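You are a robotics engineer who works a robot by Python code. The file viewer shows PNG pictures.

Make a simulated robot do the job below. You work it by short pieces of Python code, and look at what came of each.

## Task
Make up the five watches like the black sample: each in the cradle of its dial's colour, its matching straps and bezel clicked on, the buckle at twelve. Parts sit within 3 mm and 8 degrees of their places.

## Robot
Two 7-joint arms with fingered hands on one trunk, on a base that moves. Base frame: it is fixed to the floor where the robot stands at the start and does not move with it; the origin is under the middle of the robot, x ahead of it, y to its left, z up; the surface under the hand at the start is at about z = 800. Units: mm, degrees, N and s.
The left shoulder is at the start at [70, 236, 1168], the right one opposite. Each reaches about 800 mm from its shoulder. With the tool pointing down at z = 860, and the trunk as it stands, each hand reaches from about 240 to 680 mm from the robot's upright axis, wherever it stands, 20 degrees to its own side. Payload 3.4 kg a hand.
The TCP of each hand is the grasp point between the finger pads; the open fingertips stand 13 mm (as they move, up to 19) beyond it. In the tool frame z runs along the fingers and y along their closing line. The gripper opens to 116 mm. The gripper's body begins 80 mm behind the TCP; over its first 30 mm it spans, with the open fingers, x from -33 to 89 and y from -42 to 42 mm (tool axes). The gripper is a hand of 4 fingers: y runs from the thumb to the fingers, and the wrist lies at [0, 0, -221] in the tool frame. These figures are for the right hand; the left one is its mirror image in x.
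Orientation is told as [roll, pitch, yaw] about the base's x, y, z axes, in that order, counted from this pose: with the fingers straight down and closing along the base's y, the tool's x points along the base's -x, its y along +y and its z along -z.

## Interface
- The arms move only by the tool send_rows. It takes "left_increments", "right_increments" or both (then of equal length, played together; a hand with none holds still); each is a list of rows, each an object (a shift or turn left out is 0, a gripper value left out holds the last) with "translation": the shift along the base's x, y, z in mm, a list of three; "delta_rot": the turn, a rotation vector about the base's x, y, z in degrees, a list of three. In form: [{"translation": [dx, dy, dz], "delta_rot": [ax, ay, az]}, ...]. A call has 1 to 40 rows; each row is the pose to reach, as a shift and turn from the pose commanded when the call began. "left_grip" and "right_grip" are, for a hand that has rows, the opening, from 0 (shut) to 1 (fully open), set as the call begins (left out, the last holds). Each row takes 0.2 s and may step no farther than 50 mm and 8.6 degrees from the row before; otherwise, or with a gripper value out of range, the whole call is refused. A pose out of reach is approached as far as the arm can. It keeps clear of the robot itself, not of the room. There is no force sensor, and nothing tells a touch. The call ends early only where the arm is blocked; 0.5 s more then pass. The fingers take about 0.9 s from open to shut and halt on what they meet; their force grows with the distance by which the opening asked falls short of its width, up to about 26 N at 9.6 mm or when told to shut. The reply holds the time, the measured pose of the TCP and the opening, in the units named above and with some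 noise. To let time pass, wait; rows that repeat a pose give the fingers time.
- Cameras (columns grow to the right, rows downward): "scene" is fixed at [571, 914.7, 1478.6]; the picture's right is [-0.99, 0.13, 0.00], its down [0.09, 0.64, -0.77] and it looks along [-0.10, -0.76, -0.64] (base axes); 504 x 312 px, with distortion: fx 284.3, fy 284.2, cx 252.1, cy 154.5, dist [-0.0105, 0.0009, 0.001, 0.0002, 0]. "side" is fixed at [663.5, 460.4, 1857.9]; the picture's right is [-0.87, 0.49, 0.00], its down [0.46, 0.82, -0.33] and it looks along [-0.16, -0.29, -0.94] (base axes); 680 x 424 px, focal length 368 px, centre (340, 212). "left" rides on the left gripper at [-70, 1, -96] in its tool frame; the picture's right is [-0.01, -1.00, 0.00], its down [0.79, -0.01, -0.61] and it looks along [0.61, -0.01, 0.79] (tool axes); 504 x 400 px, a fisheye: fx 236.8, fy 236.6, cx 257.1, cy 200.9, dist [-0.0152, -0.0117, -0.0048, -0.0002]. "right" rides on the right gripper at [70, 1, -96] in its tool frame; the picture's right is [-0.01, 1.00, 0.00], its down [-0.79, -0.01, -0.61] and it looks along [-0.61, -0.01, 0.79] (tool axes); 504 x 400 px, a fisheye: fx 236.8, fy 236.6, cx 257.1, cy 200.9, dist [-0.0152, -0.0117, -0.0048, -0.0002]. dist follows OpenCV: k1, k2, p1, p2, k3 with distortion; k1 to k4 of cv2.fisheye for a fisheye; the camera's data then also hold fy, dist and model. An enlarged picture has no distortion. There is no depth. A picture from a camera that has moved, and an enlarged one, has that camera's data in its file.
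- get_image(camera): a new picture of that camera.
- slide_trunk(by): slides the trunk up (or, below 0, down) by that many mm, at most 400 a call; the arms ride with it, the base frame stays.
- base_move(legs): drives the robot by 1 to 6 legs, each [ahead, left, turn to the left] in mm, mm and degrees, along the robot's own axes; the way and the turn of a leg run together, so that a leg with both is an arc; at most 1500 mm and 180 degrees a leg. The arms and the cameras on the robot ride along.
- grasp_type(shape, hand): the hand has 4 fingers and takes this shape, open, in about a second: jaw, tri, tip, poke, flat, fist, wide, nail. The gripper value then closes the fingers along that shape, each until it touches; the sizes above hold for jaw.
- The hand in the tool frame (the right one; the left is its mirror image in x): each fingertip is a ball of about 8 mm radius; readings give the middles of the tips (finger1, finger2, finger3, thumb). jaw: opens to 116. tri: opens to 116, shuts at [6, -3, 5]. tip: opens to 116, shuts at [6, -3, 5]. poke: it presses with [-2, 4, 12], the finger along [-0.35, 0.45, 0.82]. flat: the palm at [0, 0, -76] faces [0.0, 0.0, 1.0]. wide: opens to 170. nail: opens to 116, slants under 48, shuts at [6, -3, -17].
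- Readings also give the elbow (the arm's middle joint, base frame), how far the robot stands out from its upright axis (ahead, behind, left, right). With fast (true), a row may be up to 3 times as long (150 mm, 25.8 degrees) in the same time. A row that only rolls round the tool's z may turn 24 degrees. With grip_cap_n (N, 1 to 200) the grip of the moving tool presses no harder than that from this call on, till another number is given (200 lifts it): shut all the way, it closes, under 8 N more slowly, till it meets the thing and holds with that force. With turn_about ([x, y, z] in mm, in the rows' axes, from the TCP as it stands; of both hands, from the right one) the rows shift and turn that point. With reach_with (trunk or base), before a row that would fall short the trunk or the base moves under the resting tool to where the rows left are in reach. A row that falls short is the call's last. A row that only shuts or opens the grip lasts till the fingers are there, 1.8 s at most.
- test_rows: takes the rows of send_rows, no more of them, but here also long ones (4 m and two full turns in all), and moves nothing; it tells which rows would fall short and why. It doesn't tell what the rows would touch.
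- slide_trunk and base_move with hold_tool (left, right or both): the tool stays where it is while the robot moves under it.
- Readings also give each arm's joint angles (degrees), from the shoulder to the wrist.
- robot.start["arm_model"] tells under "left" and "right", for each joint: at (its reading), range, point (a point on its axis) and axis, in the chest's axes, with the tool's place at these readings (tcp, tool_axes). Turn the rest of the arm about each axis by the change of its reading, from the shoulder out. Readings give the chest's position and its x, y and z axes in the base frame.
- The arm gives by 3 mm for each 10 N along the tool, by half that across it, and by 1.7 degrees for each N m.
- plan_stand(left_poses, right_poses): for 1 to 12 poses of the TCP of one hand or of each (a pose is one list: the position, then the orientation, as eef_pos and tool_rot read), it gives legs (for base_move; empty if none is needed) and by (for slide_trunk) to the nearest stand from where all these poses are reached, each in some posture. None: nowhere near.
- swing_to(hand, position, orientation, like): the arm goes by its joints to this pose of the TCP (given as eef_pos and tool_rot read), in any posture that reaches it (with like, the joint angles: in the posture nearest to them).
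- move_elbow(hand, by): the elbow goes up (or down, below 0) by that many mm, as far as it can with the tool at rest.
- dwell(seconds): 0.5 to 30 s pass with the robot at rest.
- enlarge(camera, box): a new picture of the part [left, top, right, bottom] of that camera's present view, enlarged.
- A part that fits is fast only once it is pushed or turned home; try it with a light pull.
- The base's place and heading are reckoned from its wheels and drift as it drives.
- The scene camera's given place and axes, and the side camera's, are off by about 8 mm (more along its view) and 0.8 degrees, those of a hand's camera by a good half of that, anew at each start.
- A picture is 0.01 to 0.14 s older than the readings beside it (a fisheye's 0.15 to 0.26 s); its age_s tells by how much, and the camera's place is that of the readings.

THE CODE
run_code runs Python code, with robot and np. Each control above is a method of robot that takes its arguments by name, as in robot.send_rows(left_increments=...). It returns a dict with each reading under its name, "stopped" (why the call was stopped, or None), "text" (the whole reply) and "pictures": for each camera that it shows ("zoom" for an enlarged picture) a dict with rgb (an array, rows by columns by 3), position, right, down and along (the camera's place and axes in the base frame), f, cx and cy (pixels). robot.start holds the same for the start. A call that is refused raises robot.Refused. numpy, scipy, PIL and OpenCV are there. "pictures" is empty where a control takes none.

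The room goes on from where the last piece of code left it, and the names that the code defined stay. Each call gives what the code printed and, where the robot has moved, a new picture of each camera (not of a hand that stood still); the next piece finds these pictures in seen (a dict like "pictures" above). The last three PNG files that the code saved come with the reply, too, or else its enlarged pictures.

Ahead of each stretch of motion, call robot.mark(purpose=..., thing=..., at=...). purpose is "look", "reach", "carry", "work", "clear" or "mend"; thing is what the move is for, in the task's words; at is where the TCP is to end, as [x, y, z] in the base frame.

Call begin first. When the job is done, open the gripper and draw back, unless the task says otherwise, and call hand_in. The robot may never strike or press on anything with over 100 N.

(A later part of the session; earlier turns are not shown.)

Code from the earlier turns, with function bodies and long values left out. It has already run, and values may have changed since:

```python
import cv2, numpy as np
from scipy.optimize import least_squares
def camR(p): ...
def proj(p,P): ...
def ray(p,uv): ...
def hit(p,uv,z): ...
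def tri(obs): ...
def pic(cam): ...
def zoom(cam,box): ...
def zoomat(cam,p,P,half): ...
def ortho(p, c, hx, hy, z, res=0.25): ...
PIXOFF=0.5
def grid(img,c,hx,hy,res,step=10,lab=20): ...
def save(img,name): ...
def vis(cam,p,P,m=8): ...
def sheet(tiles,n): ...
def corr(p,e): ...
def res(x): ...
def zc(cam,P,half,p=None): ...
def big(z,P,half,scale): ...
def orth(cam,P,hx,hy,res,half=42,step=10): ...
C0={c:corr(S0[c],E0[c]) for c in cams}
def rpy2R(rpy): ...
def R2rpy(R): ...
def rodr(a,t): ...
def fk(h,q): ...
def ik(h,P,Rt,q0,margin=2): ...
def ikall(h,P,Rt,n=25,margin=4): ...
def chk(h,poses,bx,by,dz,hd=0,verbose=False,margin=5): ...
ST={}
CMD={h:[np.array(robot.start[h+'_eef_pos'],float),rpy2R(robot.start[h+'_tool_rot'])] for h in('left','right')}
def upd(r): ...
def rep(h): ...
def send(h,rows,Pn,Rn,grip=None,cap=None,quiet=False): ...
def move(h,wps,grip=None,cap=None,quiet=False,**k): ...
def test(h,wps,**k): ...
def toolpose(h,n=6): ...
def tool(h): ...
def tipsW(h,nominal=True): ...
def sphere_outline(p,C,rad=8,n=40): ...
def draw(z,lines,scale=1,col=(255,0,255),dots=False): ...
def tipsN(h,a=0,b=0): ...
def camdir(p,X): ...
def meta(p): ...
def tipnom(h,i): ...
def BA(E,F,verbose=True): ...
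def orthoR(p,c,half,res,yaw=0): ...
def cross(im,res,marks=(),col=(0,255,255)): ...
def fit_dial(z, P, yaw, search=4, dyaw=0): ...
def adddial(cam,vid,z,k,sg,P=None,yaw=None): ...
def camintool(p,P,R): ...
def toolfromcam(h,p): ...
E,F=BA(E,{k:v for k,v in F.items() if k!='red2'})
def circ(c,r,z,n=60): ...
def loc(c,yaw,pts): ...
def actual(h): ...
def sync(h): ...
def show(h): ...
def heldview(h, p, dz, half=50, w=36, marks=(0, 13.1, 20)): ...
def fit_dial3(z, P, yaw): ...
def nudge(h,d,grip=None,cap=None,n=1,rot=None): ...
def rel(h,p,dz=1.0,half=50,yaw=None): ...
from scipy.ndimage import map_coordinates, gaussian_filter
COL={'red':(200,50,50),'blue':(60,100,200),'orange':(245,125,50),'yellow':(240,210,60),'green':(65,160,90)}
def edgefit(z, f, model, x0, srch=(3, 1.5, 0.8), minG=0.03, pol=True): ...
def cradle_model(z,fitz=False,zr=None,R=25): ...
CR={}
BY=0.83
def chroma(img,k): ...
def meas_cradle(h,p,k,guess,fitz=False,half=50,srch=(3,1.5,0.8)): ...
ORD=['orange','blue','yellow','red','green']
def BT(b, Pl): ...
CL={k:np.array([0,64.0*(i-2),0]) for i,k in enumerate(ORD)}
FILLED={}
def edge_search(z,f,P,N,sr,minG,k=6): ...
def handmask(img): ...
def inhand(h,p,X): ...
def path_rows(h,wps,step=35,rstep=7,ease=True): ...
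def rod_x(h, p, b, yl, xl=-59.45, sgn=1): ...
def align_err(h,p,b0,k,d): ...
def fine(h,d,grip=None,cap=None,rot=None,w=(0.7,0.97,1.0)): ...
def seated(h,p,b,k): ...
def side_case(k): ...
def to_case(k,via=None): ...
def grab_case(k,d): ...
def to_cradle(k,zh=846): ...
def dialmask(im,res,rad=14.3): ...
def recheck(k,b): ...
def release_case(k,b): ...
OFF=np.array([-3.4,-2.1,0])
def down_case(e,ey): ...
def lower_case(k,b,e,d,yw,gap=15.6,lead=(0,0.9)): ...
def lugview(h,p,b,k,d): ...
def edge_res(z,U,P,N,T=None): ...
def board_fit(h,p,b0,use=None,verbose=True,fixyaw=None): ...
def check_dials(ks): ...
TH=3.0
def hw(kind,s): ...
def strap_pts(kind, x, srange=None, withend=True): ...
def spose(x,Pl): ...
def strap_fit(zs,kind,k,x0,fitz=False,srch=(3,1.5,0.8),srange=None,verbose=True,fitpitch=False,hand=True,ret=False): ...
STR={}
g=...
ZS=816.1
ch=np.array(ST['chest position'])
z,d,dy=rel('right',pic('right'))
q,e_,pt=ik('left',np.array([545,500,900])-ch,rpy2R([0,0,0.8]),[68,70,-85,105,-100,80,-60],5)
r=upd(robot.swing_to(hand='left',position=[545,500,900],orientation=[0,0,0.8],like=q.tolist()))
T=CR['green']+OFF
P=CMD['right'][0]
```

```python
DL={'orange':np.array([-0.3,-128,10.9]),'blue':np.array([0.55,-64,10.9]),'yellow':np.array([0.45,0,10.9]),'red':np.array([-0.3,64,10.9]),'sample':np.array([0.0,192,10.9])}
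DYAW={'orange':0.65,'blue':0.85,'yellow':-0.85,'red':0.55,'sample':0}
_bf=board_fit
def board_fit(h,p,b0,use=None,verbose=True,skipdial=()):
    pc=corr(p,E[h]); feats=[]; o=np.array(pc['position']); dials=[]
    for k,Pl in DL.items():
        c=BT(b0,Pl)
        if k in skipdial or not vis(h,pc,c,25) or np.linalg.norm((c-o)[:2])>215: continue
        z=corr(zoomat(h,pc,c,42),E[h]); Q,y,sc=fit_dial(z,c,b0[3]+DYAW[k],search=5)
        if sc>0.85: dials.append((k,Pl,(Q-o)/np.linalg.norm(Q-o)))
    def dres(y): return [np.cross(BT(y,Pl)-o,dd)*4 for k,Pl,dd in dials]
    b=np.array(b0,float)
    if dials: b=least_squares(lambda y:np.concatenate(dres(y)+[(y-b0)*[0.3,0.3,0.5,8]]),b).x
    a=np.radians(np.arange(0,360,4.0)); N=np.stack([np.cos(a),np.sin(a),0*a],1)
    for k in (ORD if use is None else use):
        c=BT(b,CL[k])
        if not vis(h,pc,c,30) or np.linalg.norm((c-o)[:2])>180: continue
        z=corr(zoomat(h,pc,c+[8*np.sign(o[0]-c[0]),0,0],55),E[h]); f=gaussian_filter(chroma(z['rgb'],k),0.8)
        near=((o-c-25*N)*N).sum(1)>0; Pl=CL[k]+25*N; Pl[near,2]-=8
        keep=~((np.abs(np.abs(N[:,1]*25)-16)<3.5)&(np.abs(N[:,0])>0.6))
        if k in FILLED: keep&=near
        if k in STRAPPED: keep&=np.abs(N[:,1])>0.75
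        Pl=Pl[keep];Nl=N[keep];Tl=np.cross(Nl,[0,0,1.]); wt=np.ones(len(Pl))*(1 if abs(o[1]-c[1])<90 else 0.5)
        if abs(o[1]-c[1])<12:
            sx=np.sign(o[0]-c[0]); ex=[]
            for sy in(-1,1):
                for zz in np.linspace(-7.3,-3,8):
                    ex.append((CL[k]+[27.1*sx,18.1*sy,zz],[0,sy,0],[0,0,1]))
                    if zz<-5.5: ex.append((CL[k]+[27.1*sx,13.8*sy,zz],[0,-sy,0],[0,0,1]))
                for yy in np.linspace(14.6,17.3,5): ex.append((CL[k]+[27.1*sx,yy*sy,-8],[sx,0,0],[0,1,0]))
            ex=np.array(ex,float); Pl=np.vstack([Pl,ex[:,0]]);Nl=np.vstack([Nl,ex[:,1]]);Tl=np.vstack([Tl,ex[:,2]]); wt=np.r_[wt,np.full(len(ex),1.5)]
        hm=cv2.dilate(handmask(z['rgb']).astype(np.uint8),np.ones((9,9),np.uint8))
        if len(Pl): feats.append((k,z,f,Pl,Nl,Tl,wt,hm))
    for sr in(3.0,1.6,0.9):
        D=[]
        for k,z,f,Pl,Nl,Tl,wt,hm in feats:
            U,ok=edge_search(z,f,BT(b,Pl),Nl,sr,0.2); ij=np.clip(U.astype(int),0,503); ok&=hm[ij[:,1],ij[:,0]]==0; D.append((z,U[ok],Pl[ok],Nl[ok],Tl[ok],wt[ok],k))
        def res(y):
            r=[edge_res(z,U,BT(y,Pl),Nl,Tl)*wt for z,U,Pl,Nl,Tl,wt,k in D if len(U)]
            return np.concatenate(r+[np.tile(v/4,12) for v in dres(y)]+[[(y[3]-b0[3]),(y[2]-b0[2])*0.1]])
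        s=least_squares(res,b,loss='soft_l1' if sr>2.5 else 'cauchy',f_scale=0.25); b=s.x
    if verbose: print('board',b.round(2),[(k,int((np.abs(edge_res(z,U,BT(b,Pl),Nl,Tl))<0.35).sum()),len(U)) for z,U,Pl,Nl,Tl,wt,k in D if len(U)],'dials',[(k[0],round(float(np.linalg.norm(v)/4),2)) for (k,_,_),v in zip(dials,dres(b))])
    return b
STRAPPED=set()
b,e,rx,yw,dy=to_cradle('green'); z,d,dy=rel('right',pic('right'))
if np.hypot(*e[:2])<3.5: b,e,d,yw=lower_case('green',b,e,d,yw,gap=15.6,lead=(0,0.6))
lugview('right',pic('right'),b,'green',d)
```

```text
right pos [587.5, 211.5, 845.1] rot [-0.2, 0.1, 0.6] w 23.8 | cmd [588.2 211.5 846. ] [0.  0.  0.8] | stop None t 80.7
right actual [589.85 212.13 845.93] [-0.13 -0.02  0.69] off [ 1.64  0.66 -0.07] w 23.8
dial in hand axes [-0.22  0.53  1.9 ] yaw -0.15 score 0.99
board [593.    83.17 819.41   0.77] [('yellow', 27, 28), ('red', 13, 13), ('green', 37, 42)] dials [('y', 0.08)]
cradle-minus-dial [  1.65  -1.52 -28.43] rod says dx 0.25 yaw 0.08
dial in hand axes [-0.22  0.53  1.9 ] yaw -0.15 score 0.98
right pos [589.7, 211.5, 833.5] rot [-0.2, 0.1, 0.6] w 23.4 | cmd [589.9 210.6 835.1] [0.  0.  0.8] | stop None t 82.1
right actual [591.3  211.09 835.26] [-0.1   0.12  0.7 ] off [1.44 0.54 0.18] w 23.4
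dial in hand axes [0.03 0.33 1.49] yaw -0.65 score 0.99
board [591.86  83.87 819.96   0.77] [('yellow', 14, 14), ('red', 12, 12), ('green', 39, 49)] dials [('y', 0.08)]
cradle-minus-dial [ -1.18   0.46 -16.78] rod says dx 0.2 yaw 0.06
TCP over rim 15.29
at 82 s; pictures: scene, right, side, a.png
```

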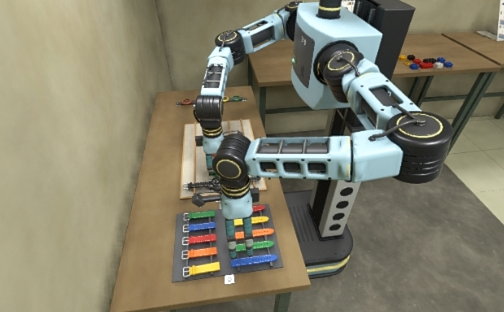

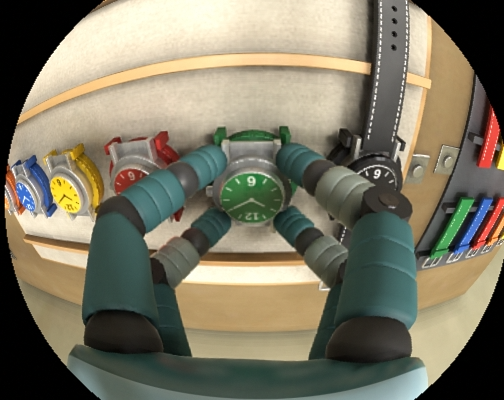

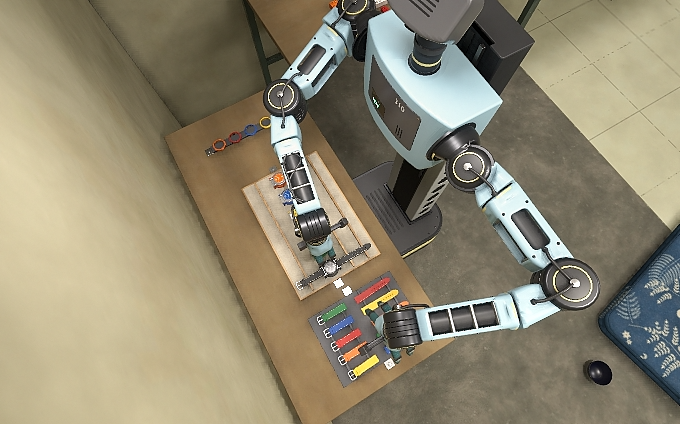

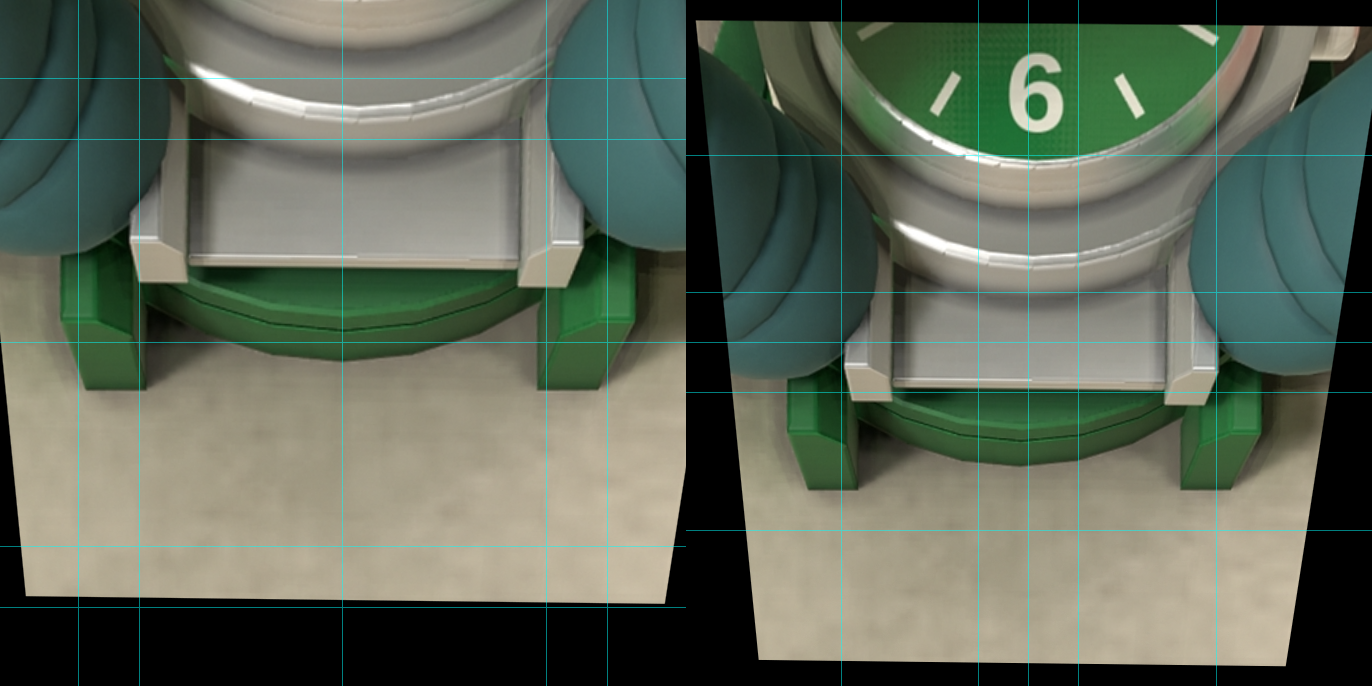

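```python
r=fine('right',[-1.15,0.4,-0.1],w=(0.6,0.95,1.0)); b,e,d,yw=recheck('green',b)
if abs(e[1])<0.75 and abs(e[0])<0.75: b=release_case('green',b)
else: lugview('right',pic('right'),b,'green',d)
```

```text
right pos [589.6, 211.6, 833.6] rot [-0.2, 0.1, 0.7] w 23.4 | cmd [588.7 211.  835. ] [0.  0.  0.8] | stop None t 82.7
right actual [591.11 211.24 835.26] [-0.09  0.12  0.73] off [2.39 0.28 0.28] w 23.4
dial in hand axes [0.03 0.33 1.49] yaw -0.65 score 0.99
board [592.93  83.55 819.93   0.82] [('yellow', 12, 13), ('red', 12, 12), ('green', 35, 46)] dials [('y', 0.07)]
cradle-minus-dial [ -0.03  -0.03 -16.81] rod says dx 0.25 yaw 0.09
TCP over rim 15.32
right pos [589.6, 211.6, 833.7] rot [-0.2, 0.1, 0.7] w 36.1 | cmd [588.7 211.  835. ] [0.  0.  0.8] | stop None t 83.7
board [593.07  83.43 819.99   0.82] [('yellow', 14, 14), ('red', 11, 11), ('green', 31, 40)] dials [('y', 0.06)]
green dial on board [-0.29 -0.26 10.55] yaw 0.35 score 0.99
at 84 s; pictures: scene, right, side, a.png
```

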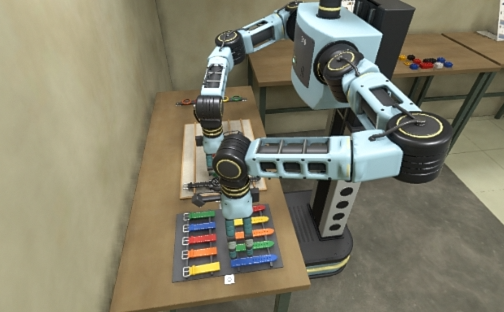

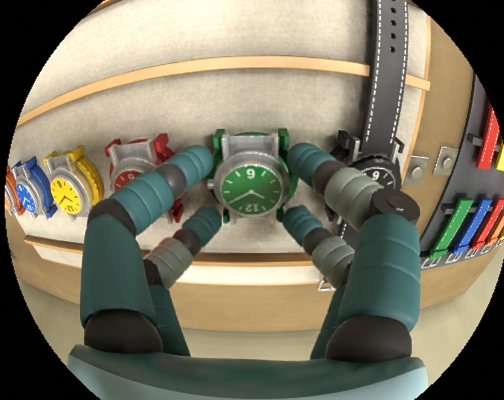

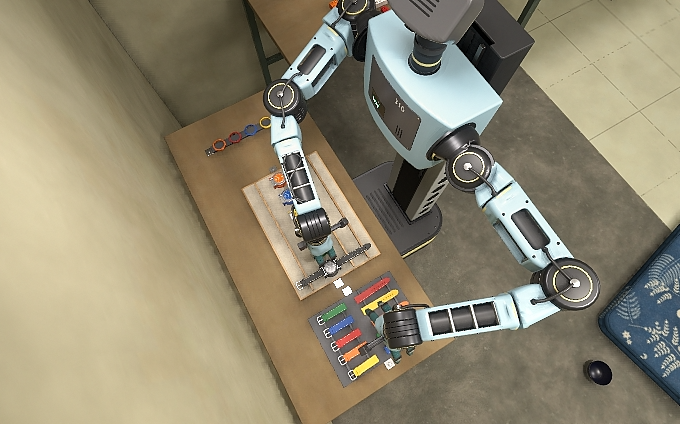

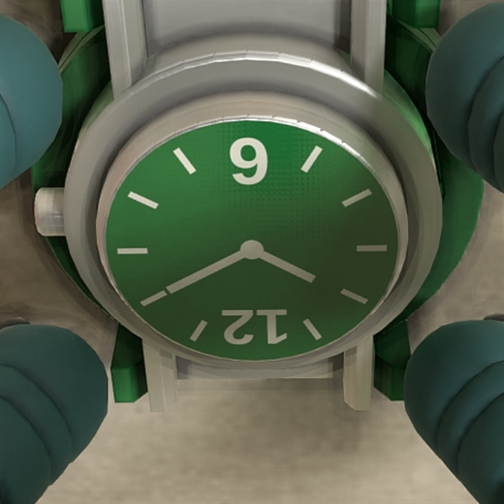

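```python
DL['green']=np.array([-0.25,127.85,10.9]);DYAW['green']=0.35
def tip_fit(h,p,w,Eh=None,rad=7.4,verbose=True):
    # silhouette points of the four fingertips; returns list of (zoom, nominal tip in tool, U)
    P,R=toolfromcam(h,p); out=[]; s=1 if h=='right' else -1; y=w/2+8
    for t in np.array([[19*s,y,5],[-19*s,y,5],[-19*s,-y,5],[19*s,-y,5]],float):
        T=P+R@t; z0=zoomat(h,corr(p,E[h]),T,42); z=corr(z0,E[h]); gg=z['rgb'].astype(np.float32)+10
        f=gaussian_filter(np.clip(((gg[...,1]+gg[...,2])/2-gg[...,0])/gg.mean(-1),0.02,0.3)-np.clip(np.abs(gg[...,1]-gg[...,2])/gg.mean(-1)-0.15,0,0.3),1.0)
        c=proj(z,T); inn=proj(z,P+R@(t*[1,0.5,1]))-c; inn/=np.linalg.norm(inn); ro=np.linalg.norm(proj(z,sphere_outline(z,T,rad))-c,axis=1).mean(); U=[]
        sgn=np.sign(inn[0])
        for a in np.radians(np.arange(-15,96,5)):
            dd=np.array([sgn*np.cos(a),-np.sin(a)]); rr=np.arange(ro*0.45,ro*1.55,0.5); uv=c+rr[:,None]*dd-PIXOFF
            v=map_coordinates(f,[uv[:,1],uv[:,0]],order=1,mode='nearest'); gr=v[:-8]-v[8:]; j=gr.argmax()
            if gr[j]>0.1: U.append(uv[j+4]+PIXOFF)
        out.append((z0,t,np.array(U),P,R))
    return out
TFl_wide=tip_fit('left',pic('left'),115.8); TFr=tip_fit('right',pic('right'),36.1)
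PL_hi=pic('left'); ZL_hi={}
for key in[('L','blue'),('L','green'),('L','orange'),('L','yellow'),('S','orange'),('S','red')]:
    x=STR[key]; ZL_hi[key]=zoomat('left',corr(PL_hi,E['left']),[x[0]+(25 if key[0]=='S' else -45),x[1]-3,ZS],65)
def move2(wl,wr,gl=None,gr=None):
    rl,Pl,Rl=path_rows('left',wl); rr,Pr,Rr=path_rows('right',wr); n=max(len(rl),len(rr))
    rl=[{}]*(n-len(rl))+rl; rr=rr+[rr[-1]]*(n-len(rr)); kw={}
    if gl is not None: kw['left_grip']=gl/116
    if gr is not None: kw['right_grip']=gr/116
    r=upd(robot.send_rows(left_increments=rl,right_increments=rr,**kw)); CMD['left']=[Pl,Rl];CMD['right']=[Pr,Rr]
    if r['stopped'] or 'short' in r['text']: print(r['text'])
    rep('left');rep('right'); return r
OFFL=np.array([-1.5,-3.0,0])
def grip_pt(kind,x,s=None): 
    s=s or (45.0 if kind=='S' else 46.5); return spose(x,[(1 if kind=='S' else -1)*s,0,0])
G=grip_pt('L',STR['L','blue'])+OFFL; P=CMD['right'][0]
robot.mark(purpose='reach',thing='blue long strap',at=[float(G[0]),float(G[1]),819.6])
r=move2([((G[0],G[1],865),(0,0,0.75),22),((G[0],G[1],842),None,10)],[(P+[0,0,14],None,14),(P+[0,-20,45],None,30),((592,-262,890),(0,0,0.8),45)],gl=24)
```

```text
left pos [522.4, 540.9, 841.8] rot [0.2, 0.0, 0.9] w 24.2 | cmd [521.8 541.8 842. ] [0.  0.  0.8] | stop None t 87.8
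right pos [591.7, -262.0, 890.4] rot [-0.2, 0.1, 0.7] w 36.5 | cmd [ 592. -262.  890.] [0.  0.  0.8] | stop None t 87.8
at 88 s; pictures: scene, right, left, side, 644_zoom.png, 645_zoom.png, 646_zoom.png
```

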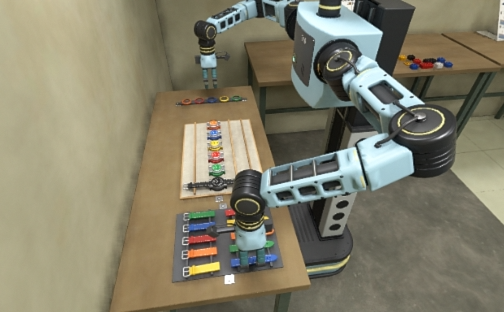

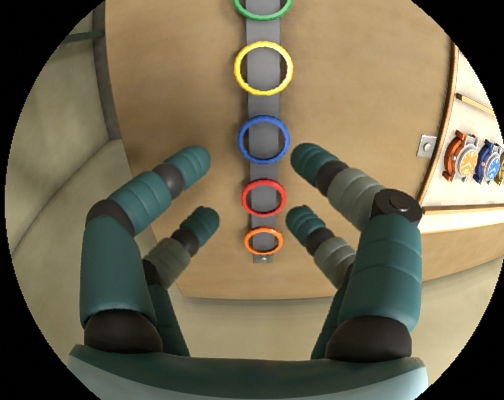

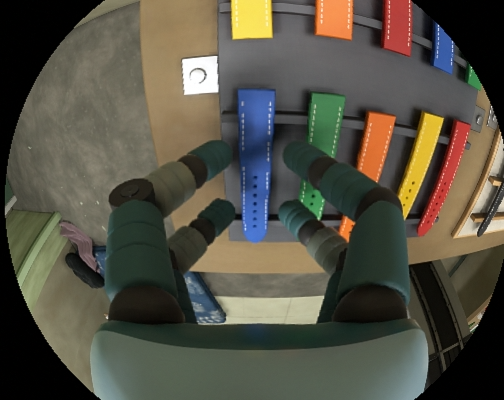

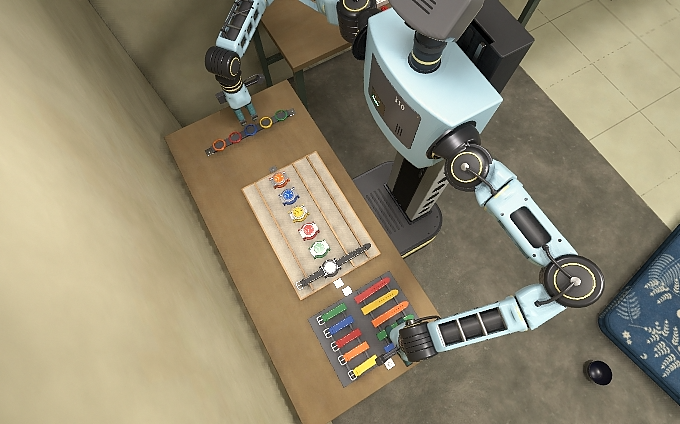

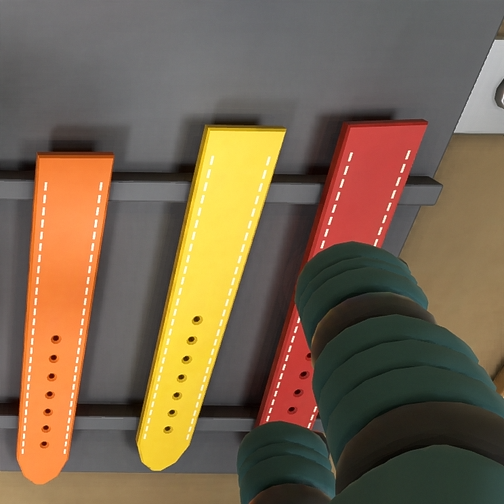

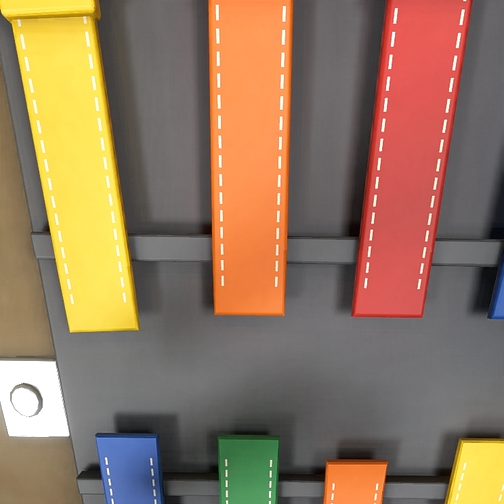

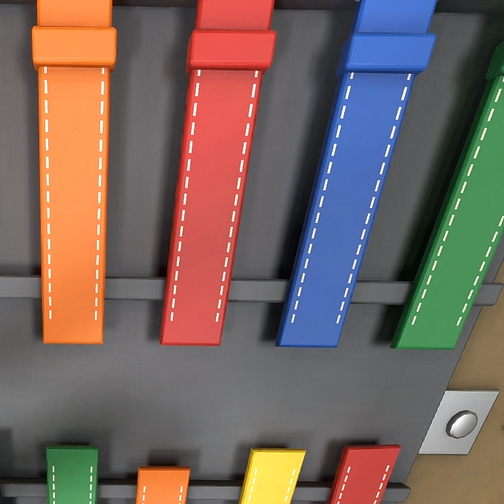

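```python
PL_lo=pic('left'); TFl=tip_fit('left',PL_lo,24.0); TFr2=tip_fit('right',pic('right'),36.2)
def tipres(TF,Eh,vm):
    r=[]
    for z0,t,U,P,R in TF:
        if len(U)<4: continue
        z=corr(z0,Eh); T=P+R@(t+[vm[3]*np.sign(t[0]),np.sign(t[1])*vm[1],vm[2]]); d=ray(z,U); r.append(np.linalg.norm(np.cross(T-z['position'],d),axis=1)-vm[0])
    return np.concatenate(r)
print([len(a[2]) for a in TFr+TFr2],[len(a[2]) for a in TFl+TFl_wide])
s=least_squares(lambda v:np.r_[tipres(TFr+TFr2,E['right']+np.r_[v[4:7],0,0,0],v[:4]),v[1:4]*0.2,v[4:7]*0.3],[7.4,0,0,0,0,0,0],loss='cauchy',f_scale=0.2); print('right',s.x,np.std(s.fun)); vm=s.x[:4]
s=least_squares(lambda v:np.r_[tipres(TFr+TFr2,E['right'],v),v[1:4]*0.2],[7.4,0,0,0],loss='cauchy',f_scale=0.2); print('right fixed E',s.x,np.std(s.fun)); vm=s.x
for TF in(TFl,TFl_wide,TFl+TFl_wide):
    s=least_squares(lambda v:np.r_[tipres(TF,np.r_[v,E['left'][3:]],vm),(v-E['left'][:3])*0.02],E['left'][:3],loss='cauchy',f_scale=0.3); print('left',s.x,np.median(np.abs(s.fun)))
El=np.r_[s.x,E['left'][3:]]
tiles=[]
for z0,t,U,P,R in TFl+TFl_wide:
    z=corr(z0,El); im=draw(z,[sphere_outline(z,P+R@(t+[vm[3]*np.sign(t[0]),np.sign(t[1])*vm[1],vm[2]]),vm[0])],dots=True)
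    for u in U: cv2.circle(im,tuple(u.astype(int)),2,(255,255,0),-1)
    tiles.append(im[90:430,80:420])
save(sheet(tiles,4),'a.png')
```

```text
[22, 23, 23, 23, 23, 23, 23, 23] [20, 23, 23, 16, 7, 18, 11, 11]
right [ 7.473 -0.319 -0.714 -0.336 -0.1    0.072  0.491] 0.6701936601252282
right fixed E [ 7.486 -0.161 -0.517 -0.247] 0.677370318168155
left [-0.155  1.875 -3.928] 0.09507670371553623
left [-0.228  1.572 -2.25 ] 0.11615479369623039
left [-0.164  1.8   -2.338] 0.12801360143338725
at 88 s; pictures: a.png
```

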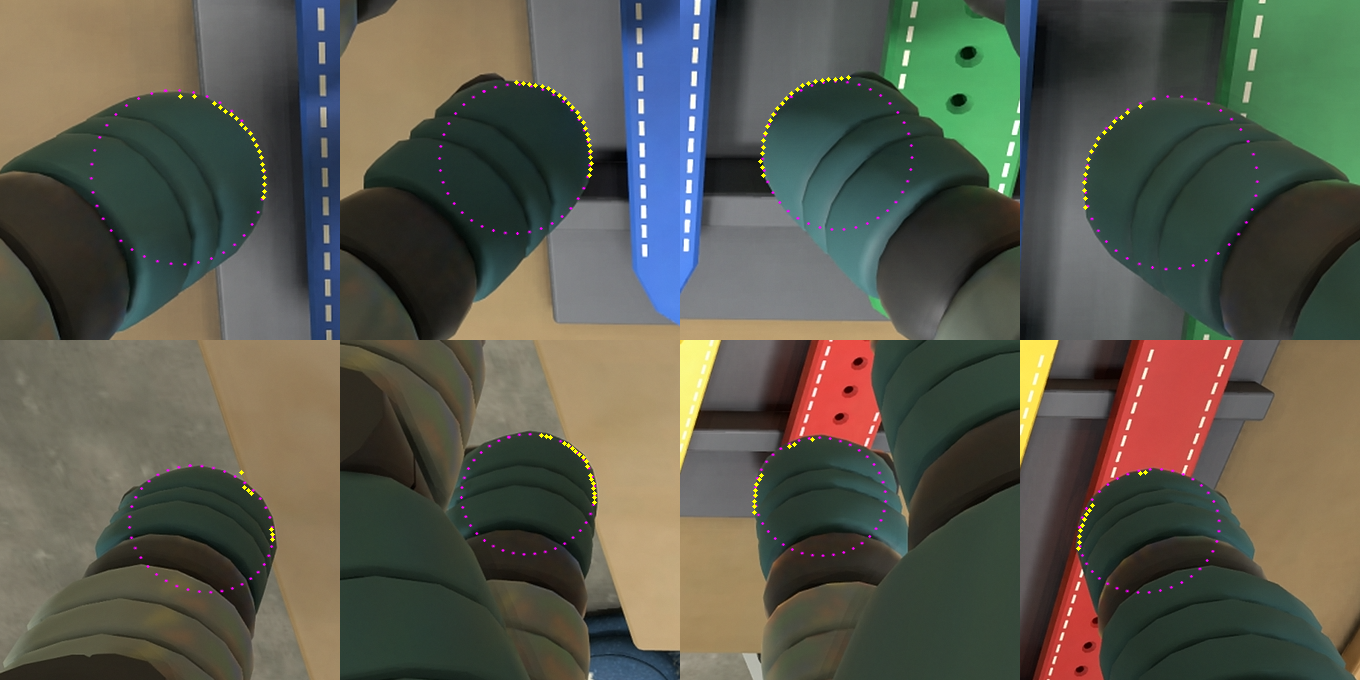

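```python
E['left']=np.r_[-0.16,1.8,-2.8,E['left'][3:]]
def chroma(img,k):
    g=img.astype(np.float32)+8; c=g/g.sum(-1,keepdims=True); t=np.array(COL[k],float)+8; t/=t.sum(); b=np.array([0.345,0.337,0.318])
    d=t-b; s=((c-b)@d)/(d@d); off=np.linalg.norm(c-b-s[...,None]*d,axis=-1)/np.linalg.norm(d)
    return np.clip(s-0.7*off,0.12,0.75)
ONMAT=set(STR)
def mat_fit(p,t0,verbose=True,keys=None):
    pc=corr(p,E['left']); o=np.array(pc['position']); c0=np.array([585,470,ZS]); V=[]
    def TX(t,P): return loc(c0+t[:3],t[3],np.array(P)-c0)
    t=np.array(t0,float)
    for key in (keys or ONMAT):
        kind,k=key; x=STR[key]; c=TX(t,spose(x,[25 if kind=='S' else -35,0,0]))
        if not vis('left',pc,c,12) or np.linalg.norm((c-o)[:2])>175: continue
        z=corr(zoomat('left',pc,c,62),E['left']); Pl,Nl=strap_pts(kind,x); near=((o-TX(t,spose(x,Pl)))*Nl).sum(1)>0; Pl[near,2]-=TH
        V.append((key,z,gaussian_filter(chroma(z['rgb'],k),0.8),spose(x,Pl),Nl,cv2.dilate(handmask(z['rgb']).astype(np.uint8),np.ones((7,7),np.uint8))))
    for sr in(4,2,1.2):
        D=[]
        for key,z,f,Pw,Nl,hm in V:
            U,ok=edge_search(z,f,TX(t,Pw),Nl,sr,0.2); ij=np.clip(U.astype(int),0,503); ok&=hm[ij[:,1],ij[:,0]]==0
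            if ok.any(): D.append((key,z,U[ok],Pw[ok],Nl[ok]))
        s=least_squares(lambda y:np.concatenate([edge_res(z,U,TX(y,Pw),N) for key,z,U,Pw,N in D]+[(y-t0)*0.05]),t,loss='soft_l1',f_scale=0.3); t=s.x
    if verbose: print('mat',t.round(2),[(key[0]+key[1][0],len(U),round(float(np.median(np.abs(edge_res(z,U,TX(t,Pw),N)))),2)) for key,z,U,Pw,N in D])
    return t,TX
def strap_rel(key,p,t0,own=True):
    kind,k=key; t,TX=mat_fit(p,t0); x=STR[key]; x0=np.r_[TX(t,x[:3]),x[3]+t[3]]
    z=corr(zoomat('left',corr(p,E['left']),spose(x0,[(36 if kind=='S' else -42),0,0]),72),E['left'])
    x1=strap_fit(z,kind,k,x0,srch=(2.7,1.5,0.8)); x2=strap_fit(z,kind,k,x1[:4],fitz=True,srch=(1,))
    P,R=toolfromcam('left',p); G=grip_pt(kind,x1); print('grip point minus TCP',(G-P).round(2),'yaw',round(x1[3]-R2rpy(R)[2],2))
    return G-P,x1[3]-R2rpy(R)[2],t,z,x1
p=show('left'); e,ey,t,z,x1=strap_rel(('L','blue'),p,np.r_[OFFL,0])
Pl,Nl=strap_pts('L',x1); save(draw(z,[spose(x1,Pl)],scale=2,dots=True),'a.png')
```

```text
left actual [520.9  541.61 842.86] [0.25 0.13 0.82] off [-0.85 -0.21  0.86] w 24.2
mat [-1.92 -1.84  1.13  0.18] [('Lg', 88, 0.23), ('Sr', 135, 0.29), ('Lr', 29, 0.29), ('Sb', 90, 0.27), ('Ly', 86, 0.43), ('Lo', 89, 0.29), ('Sg', 67, 0.11), ('Lb', 120, 0.1)]
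L blue [567.51 543.3  817.23   0.72   0.  ] inl 96 / 114 end 25 rms 0.14
L blue [568.08 543.21 820.23   0.77   0.  ] inl 128 / 132 end 25 rms 0.07
grip point minus TCP [  0.12   1.1  -25.63] yaw -0.1
at 88 s; pictures: a.png
```

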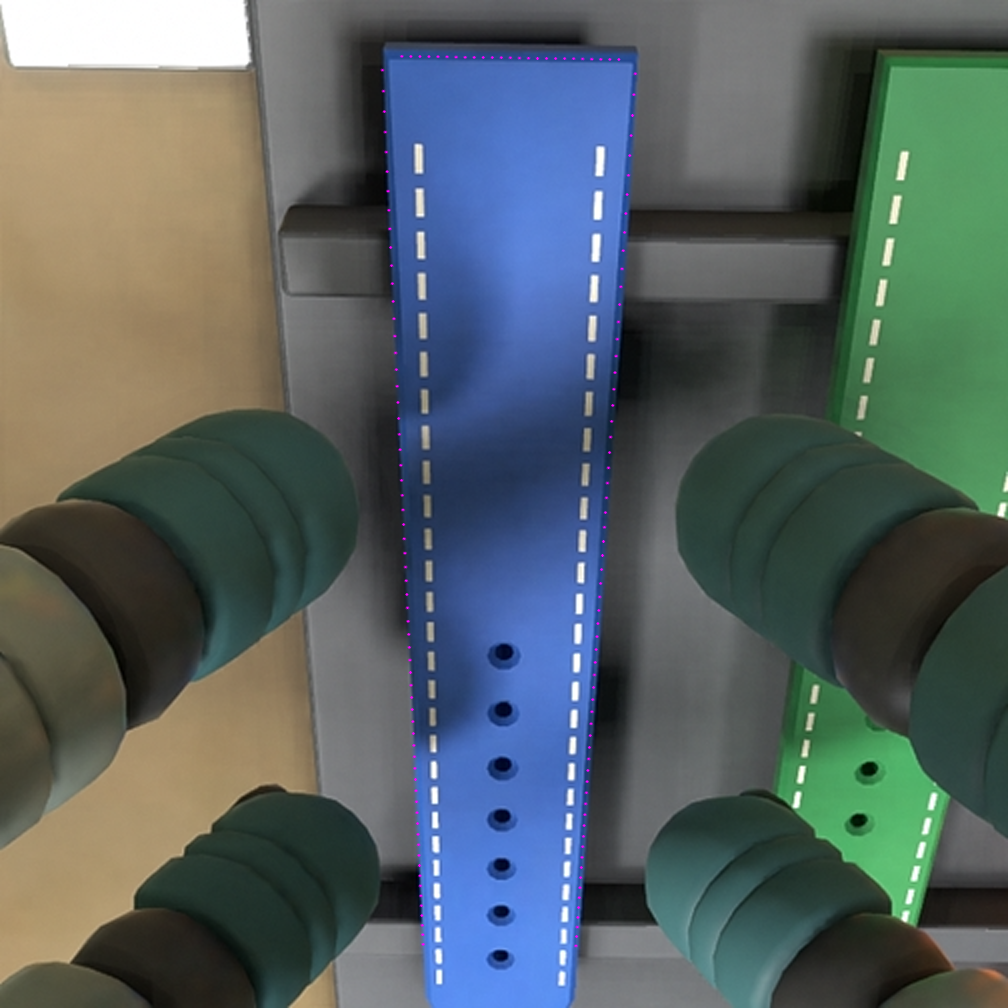

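```python
def hw(kind,s): return 10.02-s*(1/72 if kind=='S' else 1/100)
def strap_pts(kind,x,srange=None,withend=True):
    sg=1 if kind=='S' else -1
    ss=np.arange(*(srange or ((1,57,1.0) if kind=='S' else (1,95,1.5))))
    Pl=[[sg*s,sy*hw(kind,s),-0.3] for sy in(-1,1) for s in ss]; Nl=[[0,sy,0] for sy in(-1,1) for s in ss]
    for v in np.arange(-8.5,8.6,0.7): Pl.append([0,v,-0.3]);Nl.append([-sg,0,0])
    return np.array(Pl,float),np.array(Nl,float)
TH=2.5
def strap_ortho(z,kind,x,res=0.08,smax=None):
    sg=1 if kind=='S' else -1; smax=smax or (60 if kind=='S' else 104)
    s=np.arange(0,smax,res); v=np.arange(10.5,-10.5,-res); S_,V_=np.meshgrid(s,v,indexing='ij')
    uv=proj(z,spose(x,np.stack([sg*S_.ravel(),V_.ravel(),0*S_.ravel()],1))).reshape(S_.shape+(2,)).astype(np.float32)
    return cv2.remap(z['rgb'],uv[...,0]-PIXOFF,uv[...,1]-PIXOFF,cv2.INTER_LINEAR),s,v,sg
def stitches(z,kind,x):
    im,s,v,sg=strap_ortho(z,kind,x); g=im.astype(np.float32); w=g.min(-1)
    w=cv2.GaussianBlur(w,(0,0),1.2); th=w-cv2.morphologyEx(w,cv2.MORPH_OPEN,np.ones((1,21),np.uint8))
    th[:,np.abs(v)>9.3]=0; th[:,np.abs(v)<5]=0
    mx=cv2.dilate(th,np.ones((41,41),np.uint8)); m=((th>0.55*mx)&(th>18)).astype(np.uint8)
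    n,lab,st,cen=cv2.connectedComponentsWithStats(m); out=[]
    for i in range(1,n):
        L=st[i,3]*0.08;W=st[i,2]*0.08
        if 1.3<L<3.0 and 0.25<W<1.3: out.append([sg*np.interp(cen[i,1],np.arange(len(s)),s),np.interp(cen[i,0],np.arange(len(v)),v),0])
    return np.array(out)
t,TX=mat_fit(p,t); x0=np.r_[TX(t,STR['L','blue'][:3]),0.75]; xb=strap_fit(z,'L','blue',x0); strap_fit(z,'L','blue',xb[:4],fitz=True)
sl=stitches(z,'L',xb); print(sl[sl[:,1]>0].round(2)[:, :2].tolist()); print(sl[sl[:,1]<0].round(2)[:,:2].tolist())
for k in('orange','red'):
    zs=corr(zoomat('left',corr(p,E['left']),TX(t,spose(STR['S',k],[25,0,0])),70),E['left']); xs=strap_fit(zs,'S',k,np.r_[TX(t,STR['S',k][:3]),1.0]); strap_fit(zs,'S',k,xs[:4],fitz=True)
    ss=stitches(zs,'S',xs); print(ss[ss[:,1]>0].round(2)[:, :2].tolist()); print(ss[ss[:,1]<0].round(2)[:,:2].tolist())
P=CMD['left'][0]
r=move('left',[(P+[0.1,1.2,-13],None,9),(P+[0.1,1.2,-22.6],None,5)])
p=show('left'); e,ey,t,z,x1=strap_rel(('L','blue'),p,t); save(z['rgb'],'a.png')
```

```text
mat [-1.88 -1.93  1.14  0.18] [('Lg', 91, 0.28), ('Sr', 135, 0.24), ('Lr', 27, 0.34), ('Sb', 90, 0.22), ('Ly', 81, 0.48), ('Lo', 89, 0.29), ('Sg', 61, 0.16), ('Lb', 119, 0.13)]
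L blue [567.56 543.25 817.24   0.86   0.  ] inl 130 / 131 end 25 rms 0.12
L blue [567.76 543.22 818.32   0.82   0.  ] inl 130 / 130 end 25 rms 0.08
[[-7.51, 7.26], [-10.91, 7.26], [-14.33, 7.26], [-17.72, 7.26], [-21.12, 7.26], [-24.51, 7.28], [-27.87, 7.28], [-31.29, 7.3], [-34.74, 7.32], [-38.11, 7.32], [-41.53, 7.31], [-44.93, 7.32], [-48.32, 7.32], [-51.7, 7.34], [-55.11, 7.34], [-58.5, 7.34], [-61.89, 7.34], [-65.35, 7.36], [-68.71, 7.38], [-72.12, 7.35], [-75.52, 7.38], [-78.91, 7.4], [-82.3, 7.39], [-85.71, 7.42], [-89.05, 7.4], [-92.53, 7.44], [-95.92, 7.4], [-99.31, 7.42]]
[[-7.53, -7.35], [-10.96, -7.34], [-14.35, -7.34], [-17.77, -7.33], [-21.16, -7.32], [-24.52, -7.32], [-27.94, -7.31], [-31.34, -7.3], [-34.73, -7.3], [-38.15, -7.29], [-41.55, -7.3], [-44.97, -7.28], [-48.38, -7.26], [-51.72, -7.26], [-55.12, -7.26], [-58.54, -7.23], [-61.97, -7.23], [-65.36, -7.23], [-68.77, -7.22], [-72.18, -7.22], [-75.53, -7.21], [-78.9, -7.2], [-82.31, -7.21], [-85.76, -7.19], [-89.16, -7.2], [-92.55, -7.18], [-95.91, -7.16], [-99.37, -7.16]]
S orange [600.79 504.81 817.24   0.73   0.  ] inl 100 / 102 end 25 rms 0.12
S orange [600.68 505.29 818.8    0.72   0.  ] inl 102 / 103 end 25 rms 0.06
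[[7.92, 7.13], [11.31, 7.13], [14.71, 7.12], [18.08, 7.11], [21.5, 7.12], [24.89, 7.12], [28.29, 7.12], [31.68, 7.12], [35.1, 7.13]]
[[7.91, -7.46], [11.29, -7.46], [14.69, -7.46], [18.09, -7.46], [21.49, -7.46], [24.88, -7.46], [28.31, -7.46], [31.69, -7.46], [35.1, -7.46]]
S red [601.37 465.91 817.24   0.77   0.  ] inl 101 / 116 end 25 rms 0.13
S red [601.15 467.73 819.91   0.73   0.  ] inl 137 / 137 end 25 rms 0.08
[[7.84, 7.01], [11.18, 7.0], [14.63, 7.0], [18.02, 6.99], [21.39, 6.99], [24.81, 6.99], [28.2, 7.0], [31.59, 6.98], [35.02, 6.98], [38.41, 6.98], [41.82, 6.98], [45.22, 6.98], [48.62, 6.98], [52.03, 6.98], [55.27, 6.97]]
[[7.78, -7.61], [11.22, -7.62], [14.59, -7.62], [18.0, -7.62], [21.41, -7.62], [24.8, -7.62], [28.2, -7.62], [31.6, -7.62], [35.04, -7.62], [38.39, -7.63], [41.82, -7.63], [45.2, -7.62], [48.61, -7.62], [52.01, -7.63], [55.33, -7.64]]
left pos [522.7, 543.7, 818.8] rot [0.2, 0.0, 0.9] w 24.2 | cmd [521.9 543.  819.4] [0.  0.  0.8] | stop None t 89.3
left actual [520.81 542.35 820.24] [0.22 0.12 0.75] off [-1.04 -0.67  0.84] w 24.2
mat [-1.73 -3.34  0.94 -0.04] [('Lg', 79, 0.25), ('Sr', 94, 0.31), ('Lr', 28, 0.3), ('Sb', 59, 0.21), ('Ly', 28, 0.17), ('Lo', 74, 0.28), ('Lb', 93, 0.1)]
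L blue [778.49 541.95 817.04   0.59   0.  ] inl 105 / 106 end 0 rms 0.02
L blue [778.49 541.95 817.04   0.59   0.  ] inl 4 / 4 end 0 rms 0.0
grip point minus TCP [211.18  -0.89  -3.2 ] yaw -0.16
at 89 s; pictures: scene, left, side, a.png
```

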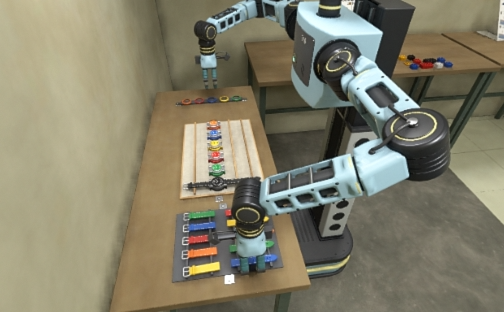

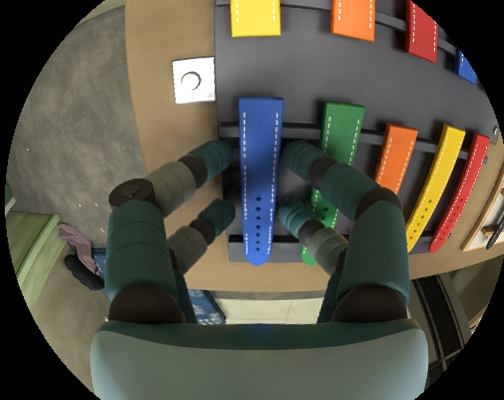

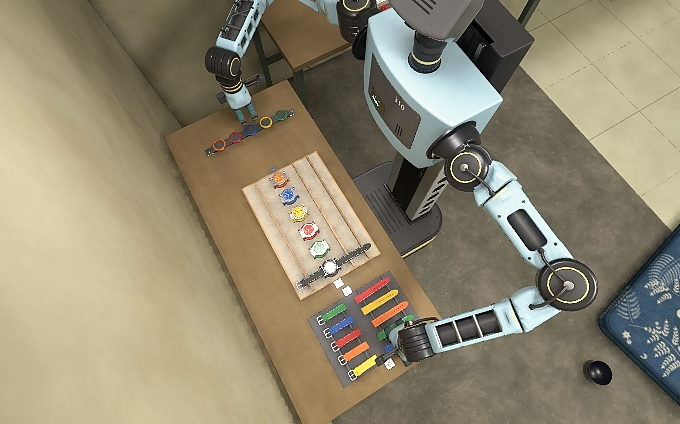

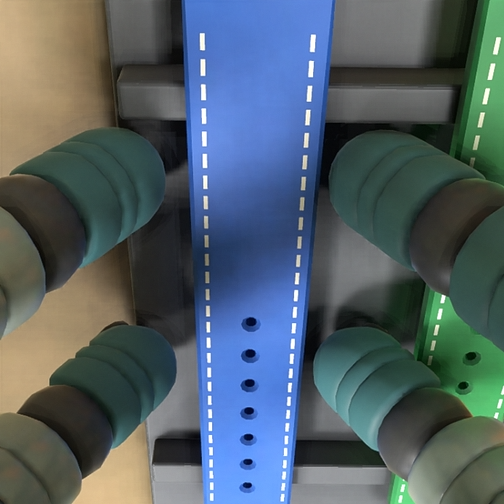

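```python
def stitch_pose(z,kind,x0,verbose=True):
    sg=1 if kind=='S' else -1; x=np.zeros(6); x[:len(x0)]=x0; xi=x.copy(); o=np.array(z['position'])
    for it in range(3):
        S_=stitches(z,kind,x)
        if len(S_)<6: print('few stitches',len(S_)); return x,0
        i=np.round((sg*S_[:,0]-7.7)/3.4); M=np.stack([sg*(7.7+3.4*i),np.sign(S_[:,1])*7.3,0*i],1); ok=(i>=0)&(i<=(13 if kind=='S' else 27))&(np.abs(S_-M).max(1)<1.5)
        d=spose(x,S_[ok])-o; d/=np.linalg.norm(d,axis=1,keepdims=True); M=M[ok]
        s=least_squares(lambda y:np.r_[np.cross(spose(y,M)-o,d).ravel(),(y-xi)*[0.002,0.002,0.002,0.002,0.004,0.02]],x,loss='cauchy',f_scale=0.06); x=s.x
    rms=np.sqrt(np.mean(s.fun[:-6]**2)*3)
    if verbose: print('stitch',kind,x.round(2),'n',len(M),'first',int(i[ok].min()),'rms',rms.round(3))
    return x,len(M)
def strap_pose(h,p,key,x0,srch=(2.7,1.5,0.8)):
    kind,k=key; pc=corr(p,E[h]); a=proj(pc,spose(x0,[0,0,0])); bb=proj(pc,spose(x0,[58 if kind=='S' else -95,0,0])); c=(a+bb)/2; half=max(42,np.abs(a-bb).max()/2+20)
    l=np.clip(c[0]-half,0,504-2*half);t_=np.clip(c[1]-half,0,400-2*half)
    z=corr(zoom(h,[l,t_,l+2*half,t_+2*half]),E[h]); x1=strap_fit(z,kind,k,list(x0)[:5],srch=srch,verbose=False)
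    x,n=stitch_pose(z,kind,x1)
    # the end edge settles which stitch is which
    x2,D=strap_fit(z,kind,k,x[:5],srch=(1.5,0.8),verbose=False,ret=True); nend=sum(int((N[:,0]!=0).sum()) for _,U,Pl,N in D)
    if abs(x2[0]-x[0])>0.7 or nend<8: print('  end check: dx',round(x2[0]-x[0],2),'n',nend)
    return x,z
def strap_rel(key,p,x0):
    x,z=strap_pose('left',p,key,x0); P,R=toolfromcam('left',p); G=grip_pt(key[0],x); print('grip point minus TCP',(G-P).round(2),'yaw',round(x[3]-R2rpy(R)[2],2))
    return G-P,x[3]-R2rpy(R)[2],x,z
e,ey,x,z=strap_rel(('L','blue'),p,[567.6,542,817.0,0.7]); save(z['rgb'],'a.png')
```

```text
stitch L [567.9  541.91 817.14   0.65  -0.    -0.05] n 56 first 0 rms 0.019
grip point minus TCP [ 0.59 -0.98 -3.11] yaw -0.1
at 89 s; pictures: a.png
```

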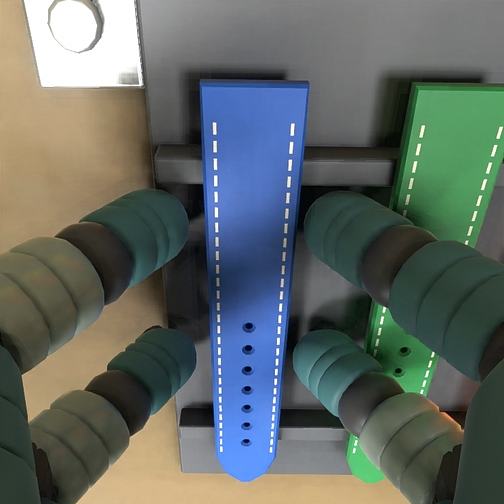

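```python
r=nudge('left',[0,-0.5,0],grip=0,cap=7,n=1); print(r['left_fingertips'])
p=show('left'); P,R=toolfromcam('left',p); e,ey,x,z=strap_rel(('L','blue'),p,np.r_[P+[47,0,-3.1],0.7]); save(z['rgb'],'a.png')
```

```text
left pos [521.7, 542.1, 819.7] rot [0.2, 0.0, 0.9] w 15.6 | cmd [521.9 542.5 819.4] [0.  0.  0.8] | stop None t 90.2
[[-20.0, 16.1, 5.2], [18.9, 14.6, 4.7], [18.5, -14.2, 5.0], [-18.8, -14.8, 4.5]]
left actual [521.67 541.79 820.01] [0.25 0.09 0.75] off [-0.18 -0.73  0.61] w 15.6
stitch L [568.61 543.24 817.24   1.38  -0.06  -0.13] n 56 first 0 rms 0.024
grip point minus TCP [ 0.45  0.33 -2.82] yaw 0.63
at 90 s; pictures: scene, left, side, a.png
```

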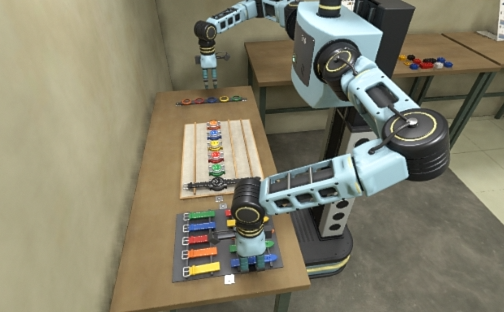

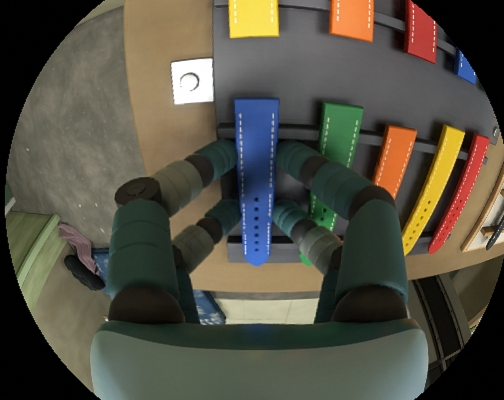

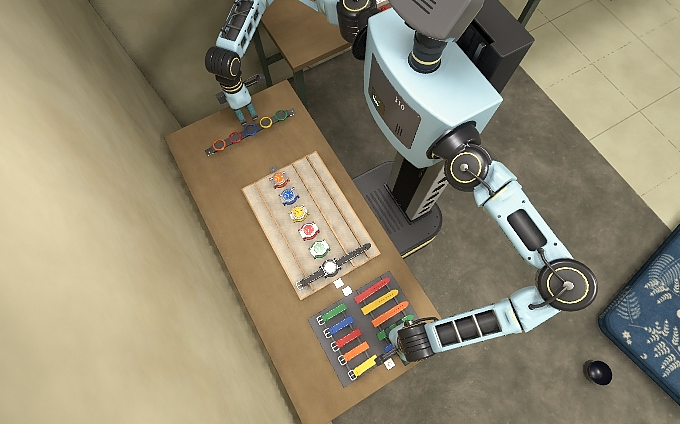

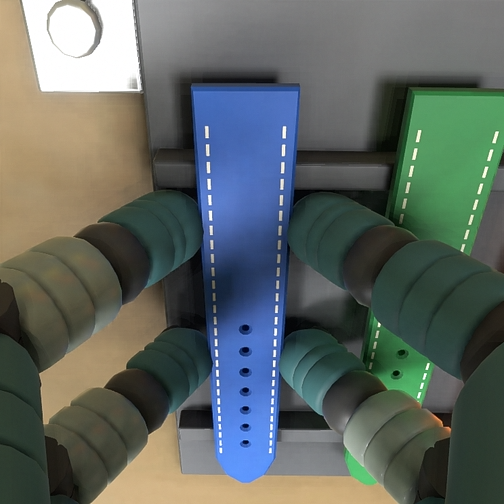

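```python
ONMAT.discard(('L','blue'))
def seat_tcp(key):
    kind,k=key; sg=1 if kind=='S' else -1; yaw=BY+DYAW[k]*0.5
    c=loc(CR[k],BY,[DL[k][0],0,0]); return loc(c,yaw,[sg*(21+(45 if kind=='S' else 46.5)),0,0])*[1,1,0]+[0,0,826.8],yaw
def carry_wps(key,zh=839):
    P=CMD['left'][0]; T,yaw=seat_tcp(key); T=T+OFFL; u=(T-P)*[1,1,0]; u/=np.linalg.norm(u)
    return [(P+[0,0,12],None,7),(np.r_[P[:2]+10*u[:2],856],None,22),(np.r_[T[:2]-14*u[:2],864],(0,0,yaw),44),(np.r_[T[:2],854],None,14),(np.r_[T[:2],zh],None,7)]
key=('L','blue'); w=carry_wps(key); test('left',w)
robot.mark(purpose='carry',thing='blue long strap',at=[float(w[-1][0][0]),float(w[-1][0][1]),826.8])
r=move('left',w); print(r['left_joint angles'],r['left_fingertips'])
p=show('left'); P,R=toolfromcam('left',p); e,ey,x,z=strap_rel(key,p,np.r_[loc(P,R2rpy(R)[2],[47,0.8,-2.9]),R2rpy(R)[2]+0.6]); save(z['rgb'],'a.png')
```

```text
every row is in reach
left fingertips at the last pose, as now bent (base frame): [[545.0, 34.0, 834.0], [507.0, 32.0, 834.0], [507.0, 2.0, 834.0], [545.0, 3.0, 835.0]]
left pos [526.2, 17.4, 838.8] rot [-0.1, 0.0, 1.5] w 16.0 | cmd [526.   17.2 839. ] [0.  0.  1.3] | stop None t 95.2
[59.9, 10.0, -82.5, 102.9, -118.9, 97.7, 0.2] [[-18.6, 16.3, 4.1], [19.0, 14.7, 4.1], [18.7, -15.4, 4.6], [-18.8, -14.8, 4.5]]
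left actual [524.75  16.76 839.38] [-0.09  0.06  1.47] off [-1.21 -0.49  0.38] w 16.0
stitch L [571.96  18.37 836.89   1.87   0.21  -0.76] n 56 first 0 rms 0.036
grip point minus TCP [ 0.74  0.1  -2.31] yaw 0.4
at 95 s; pictures: scene, left, side, a.png
```

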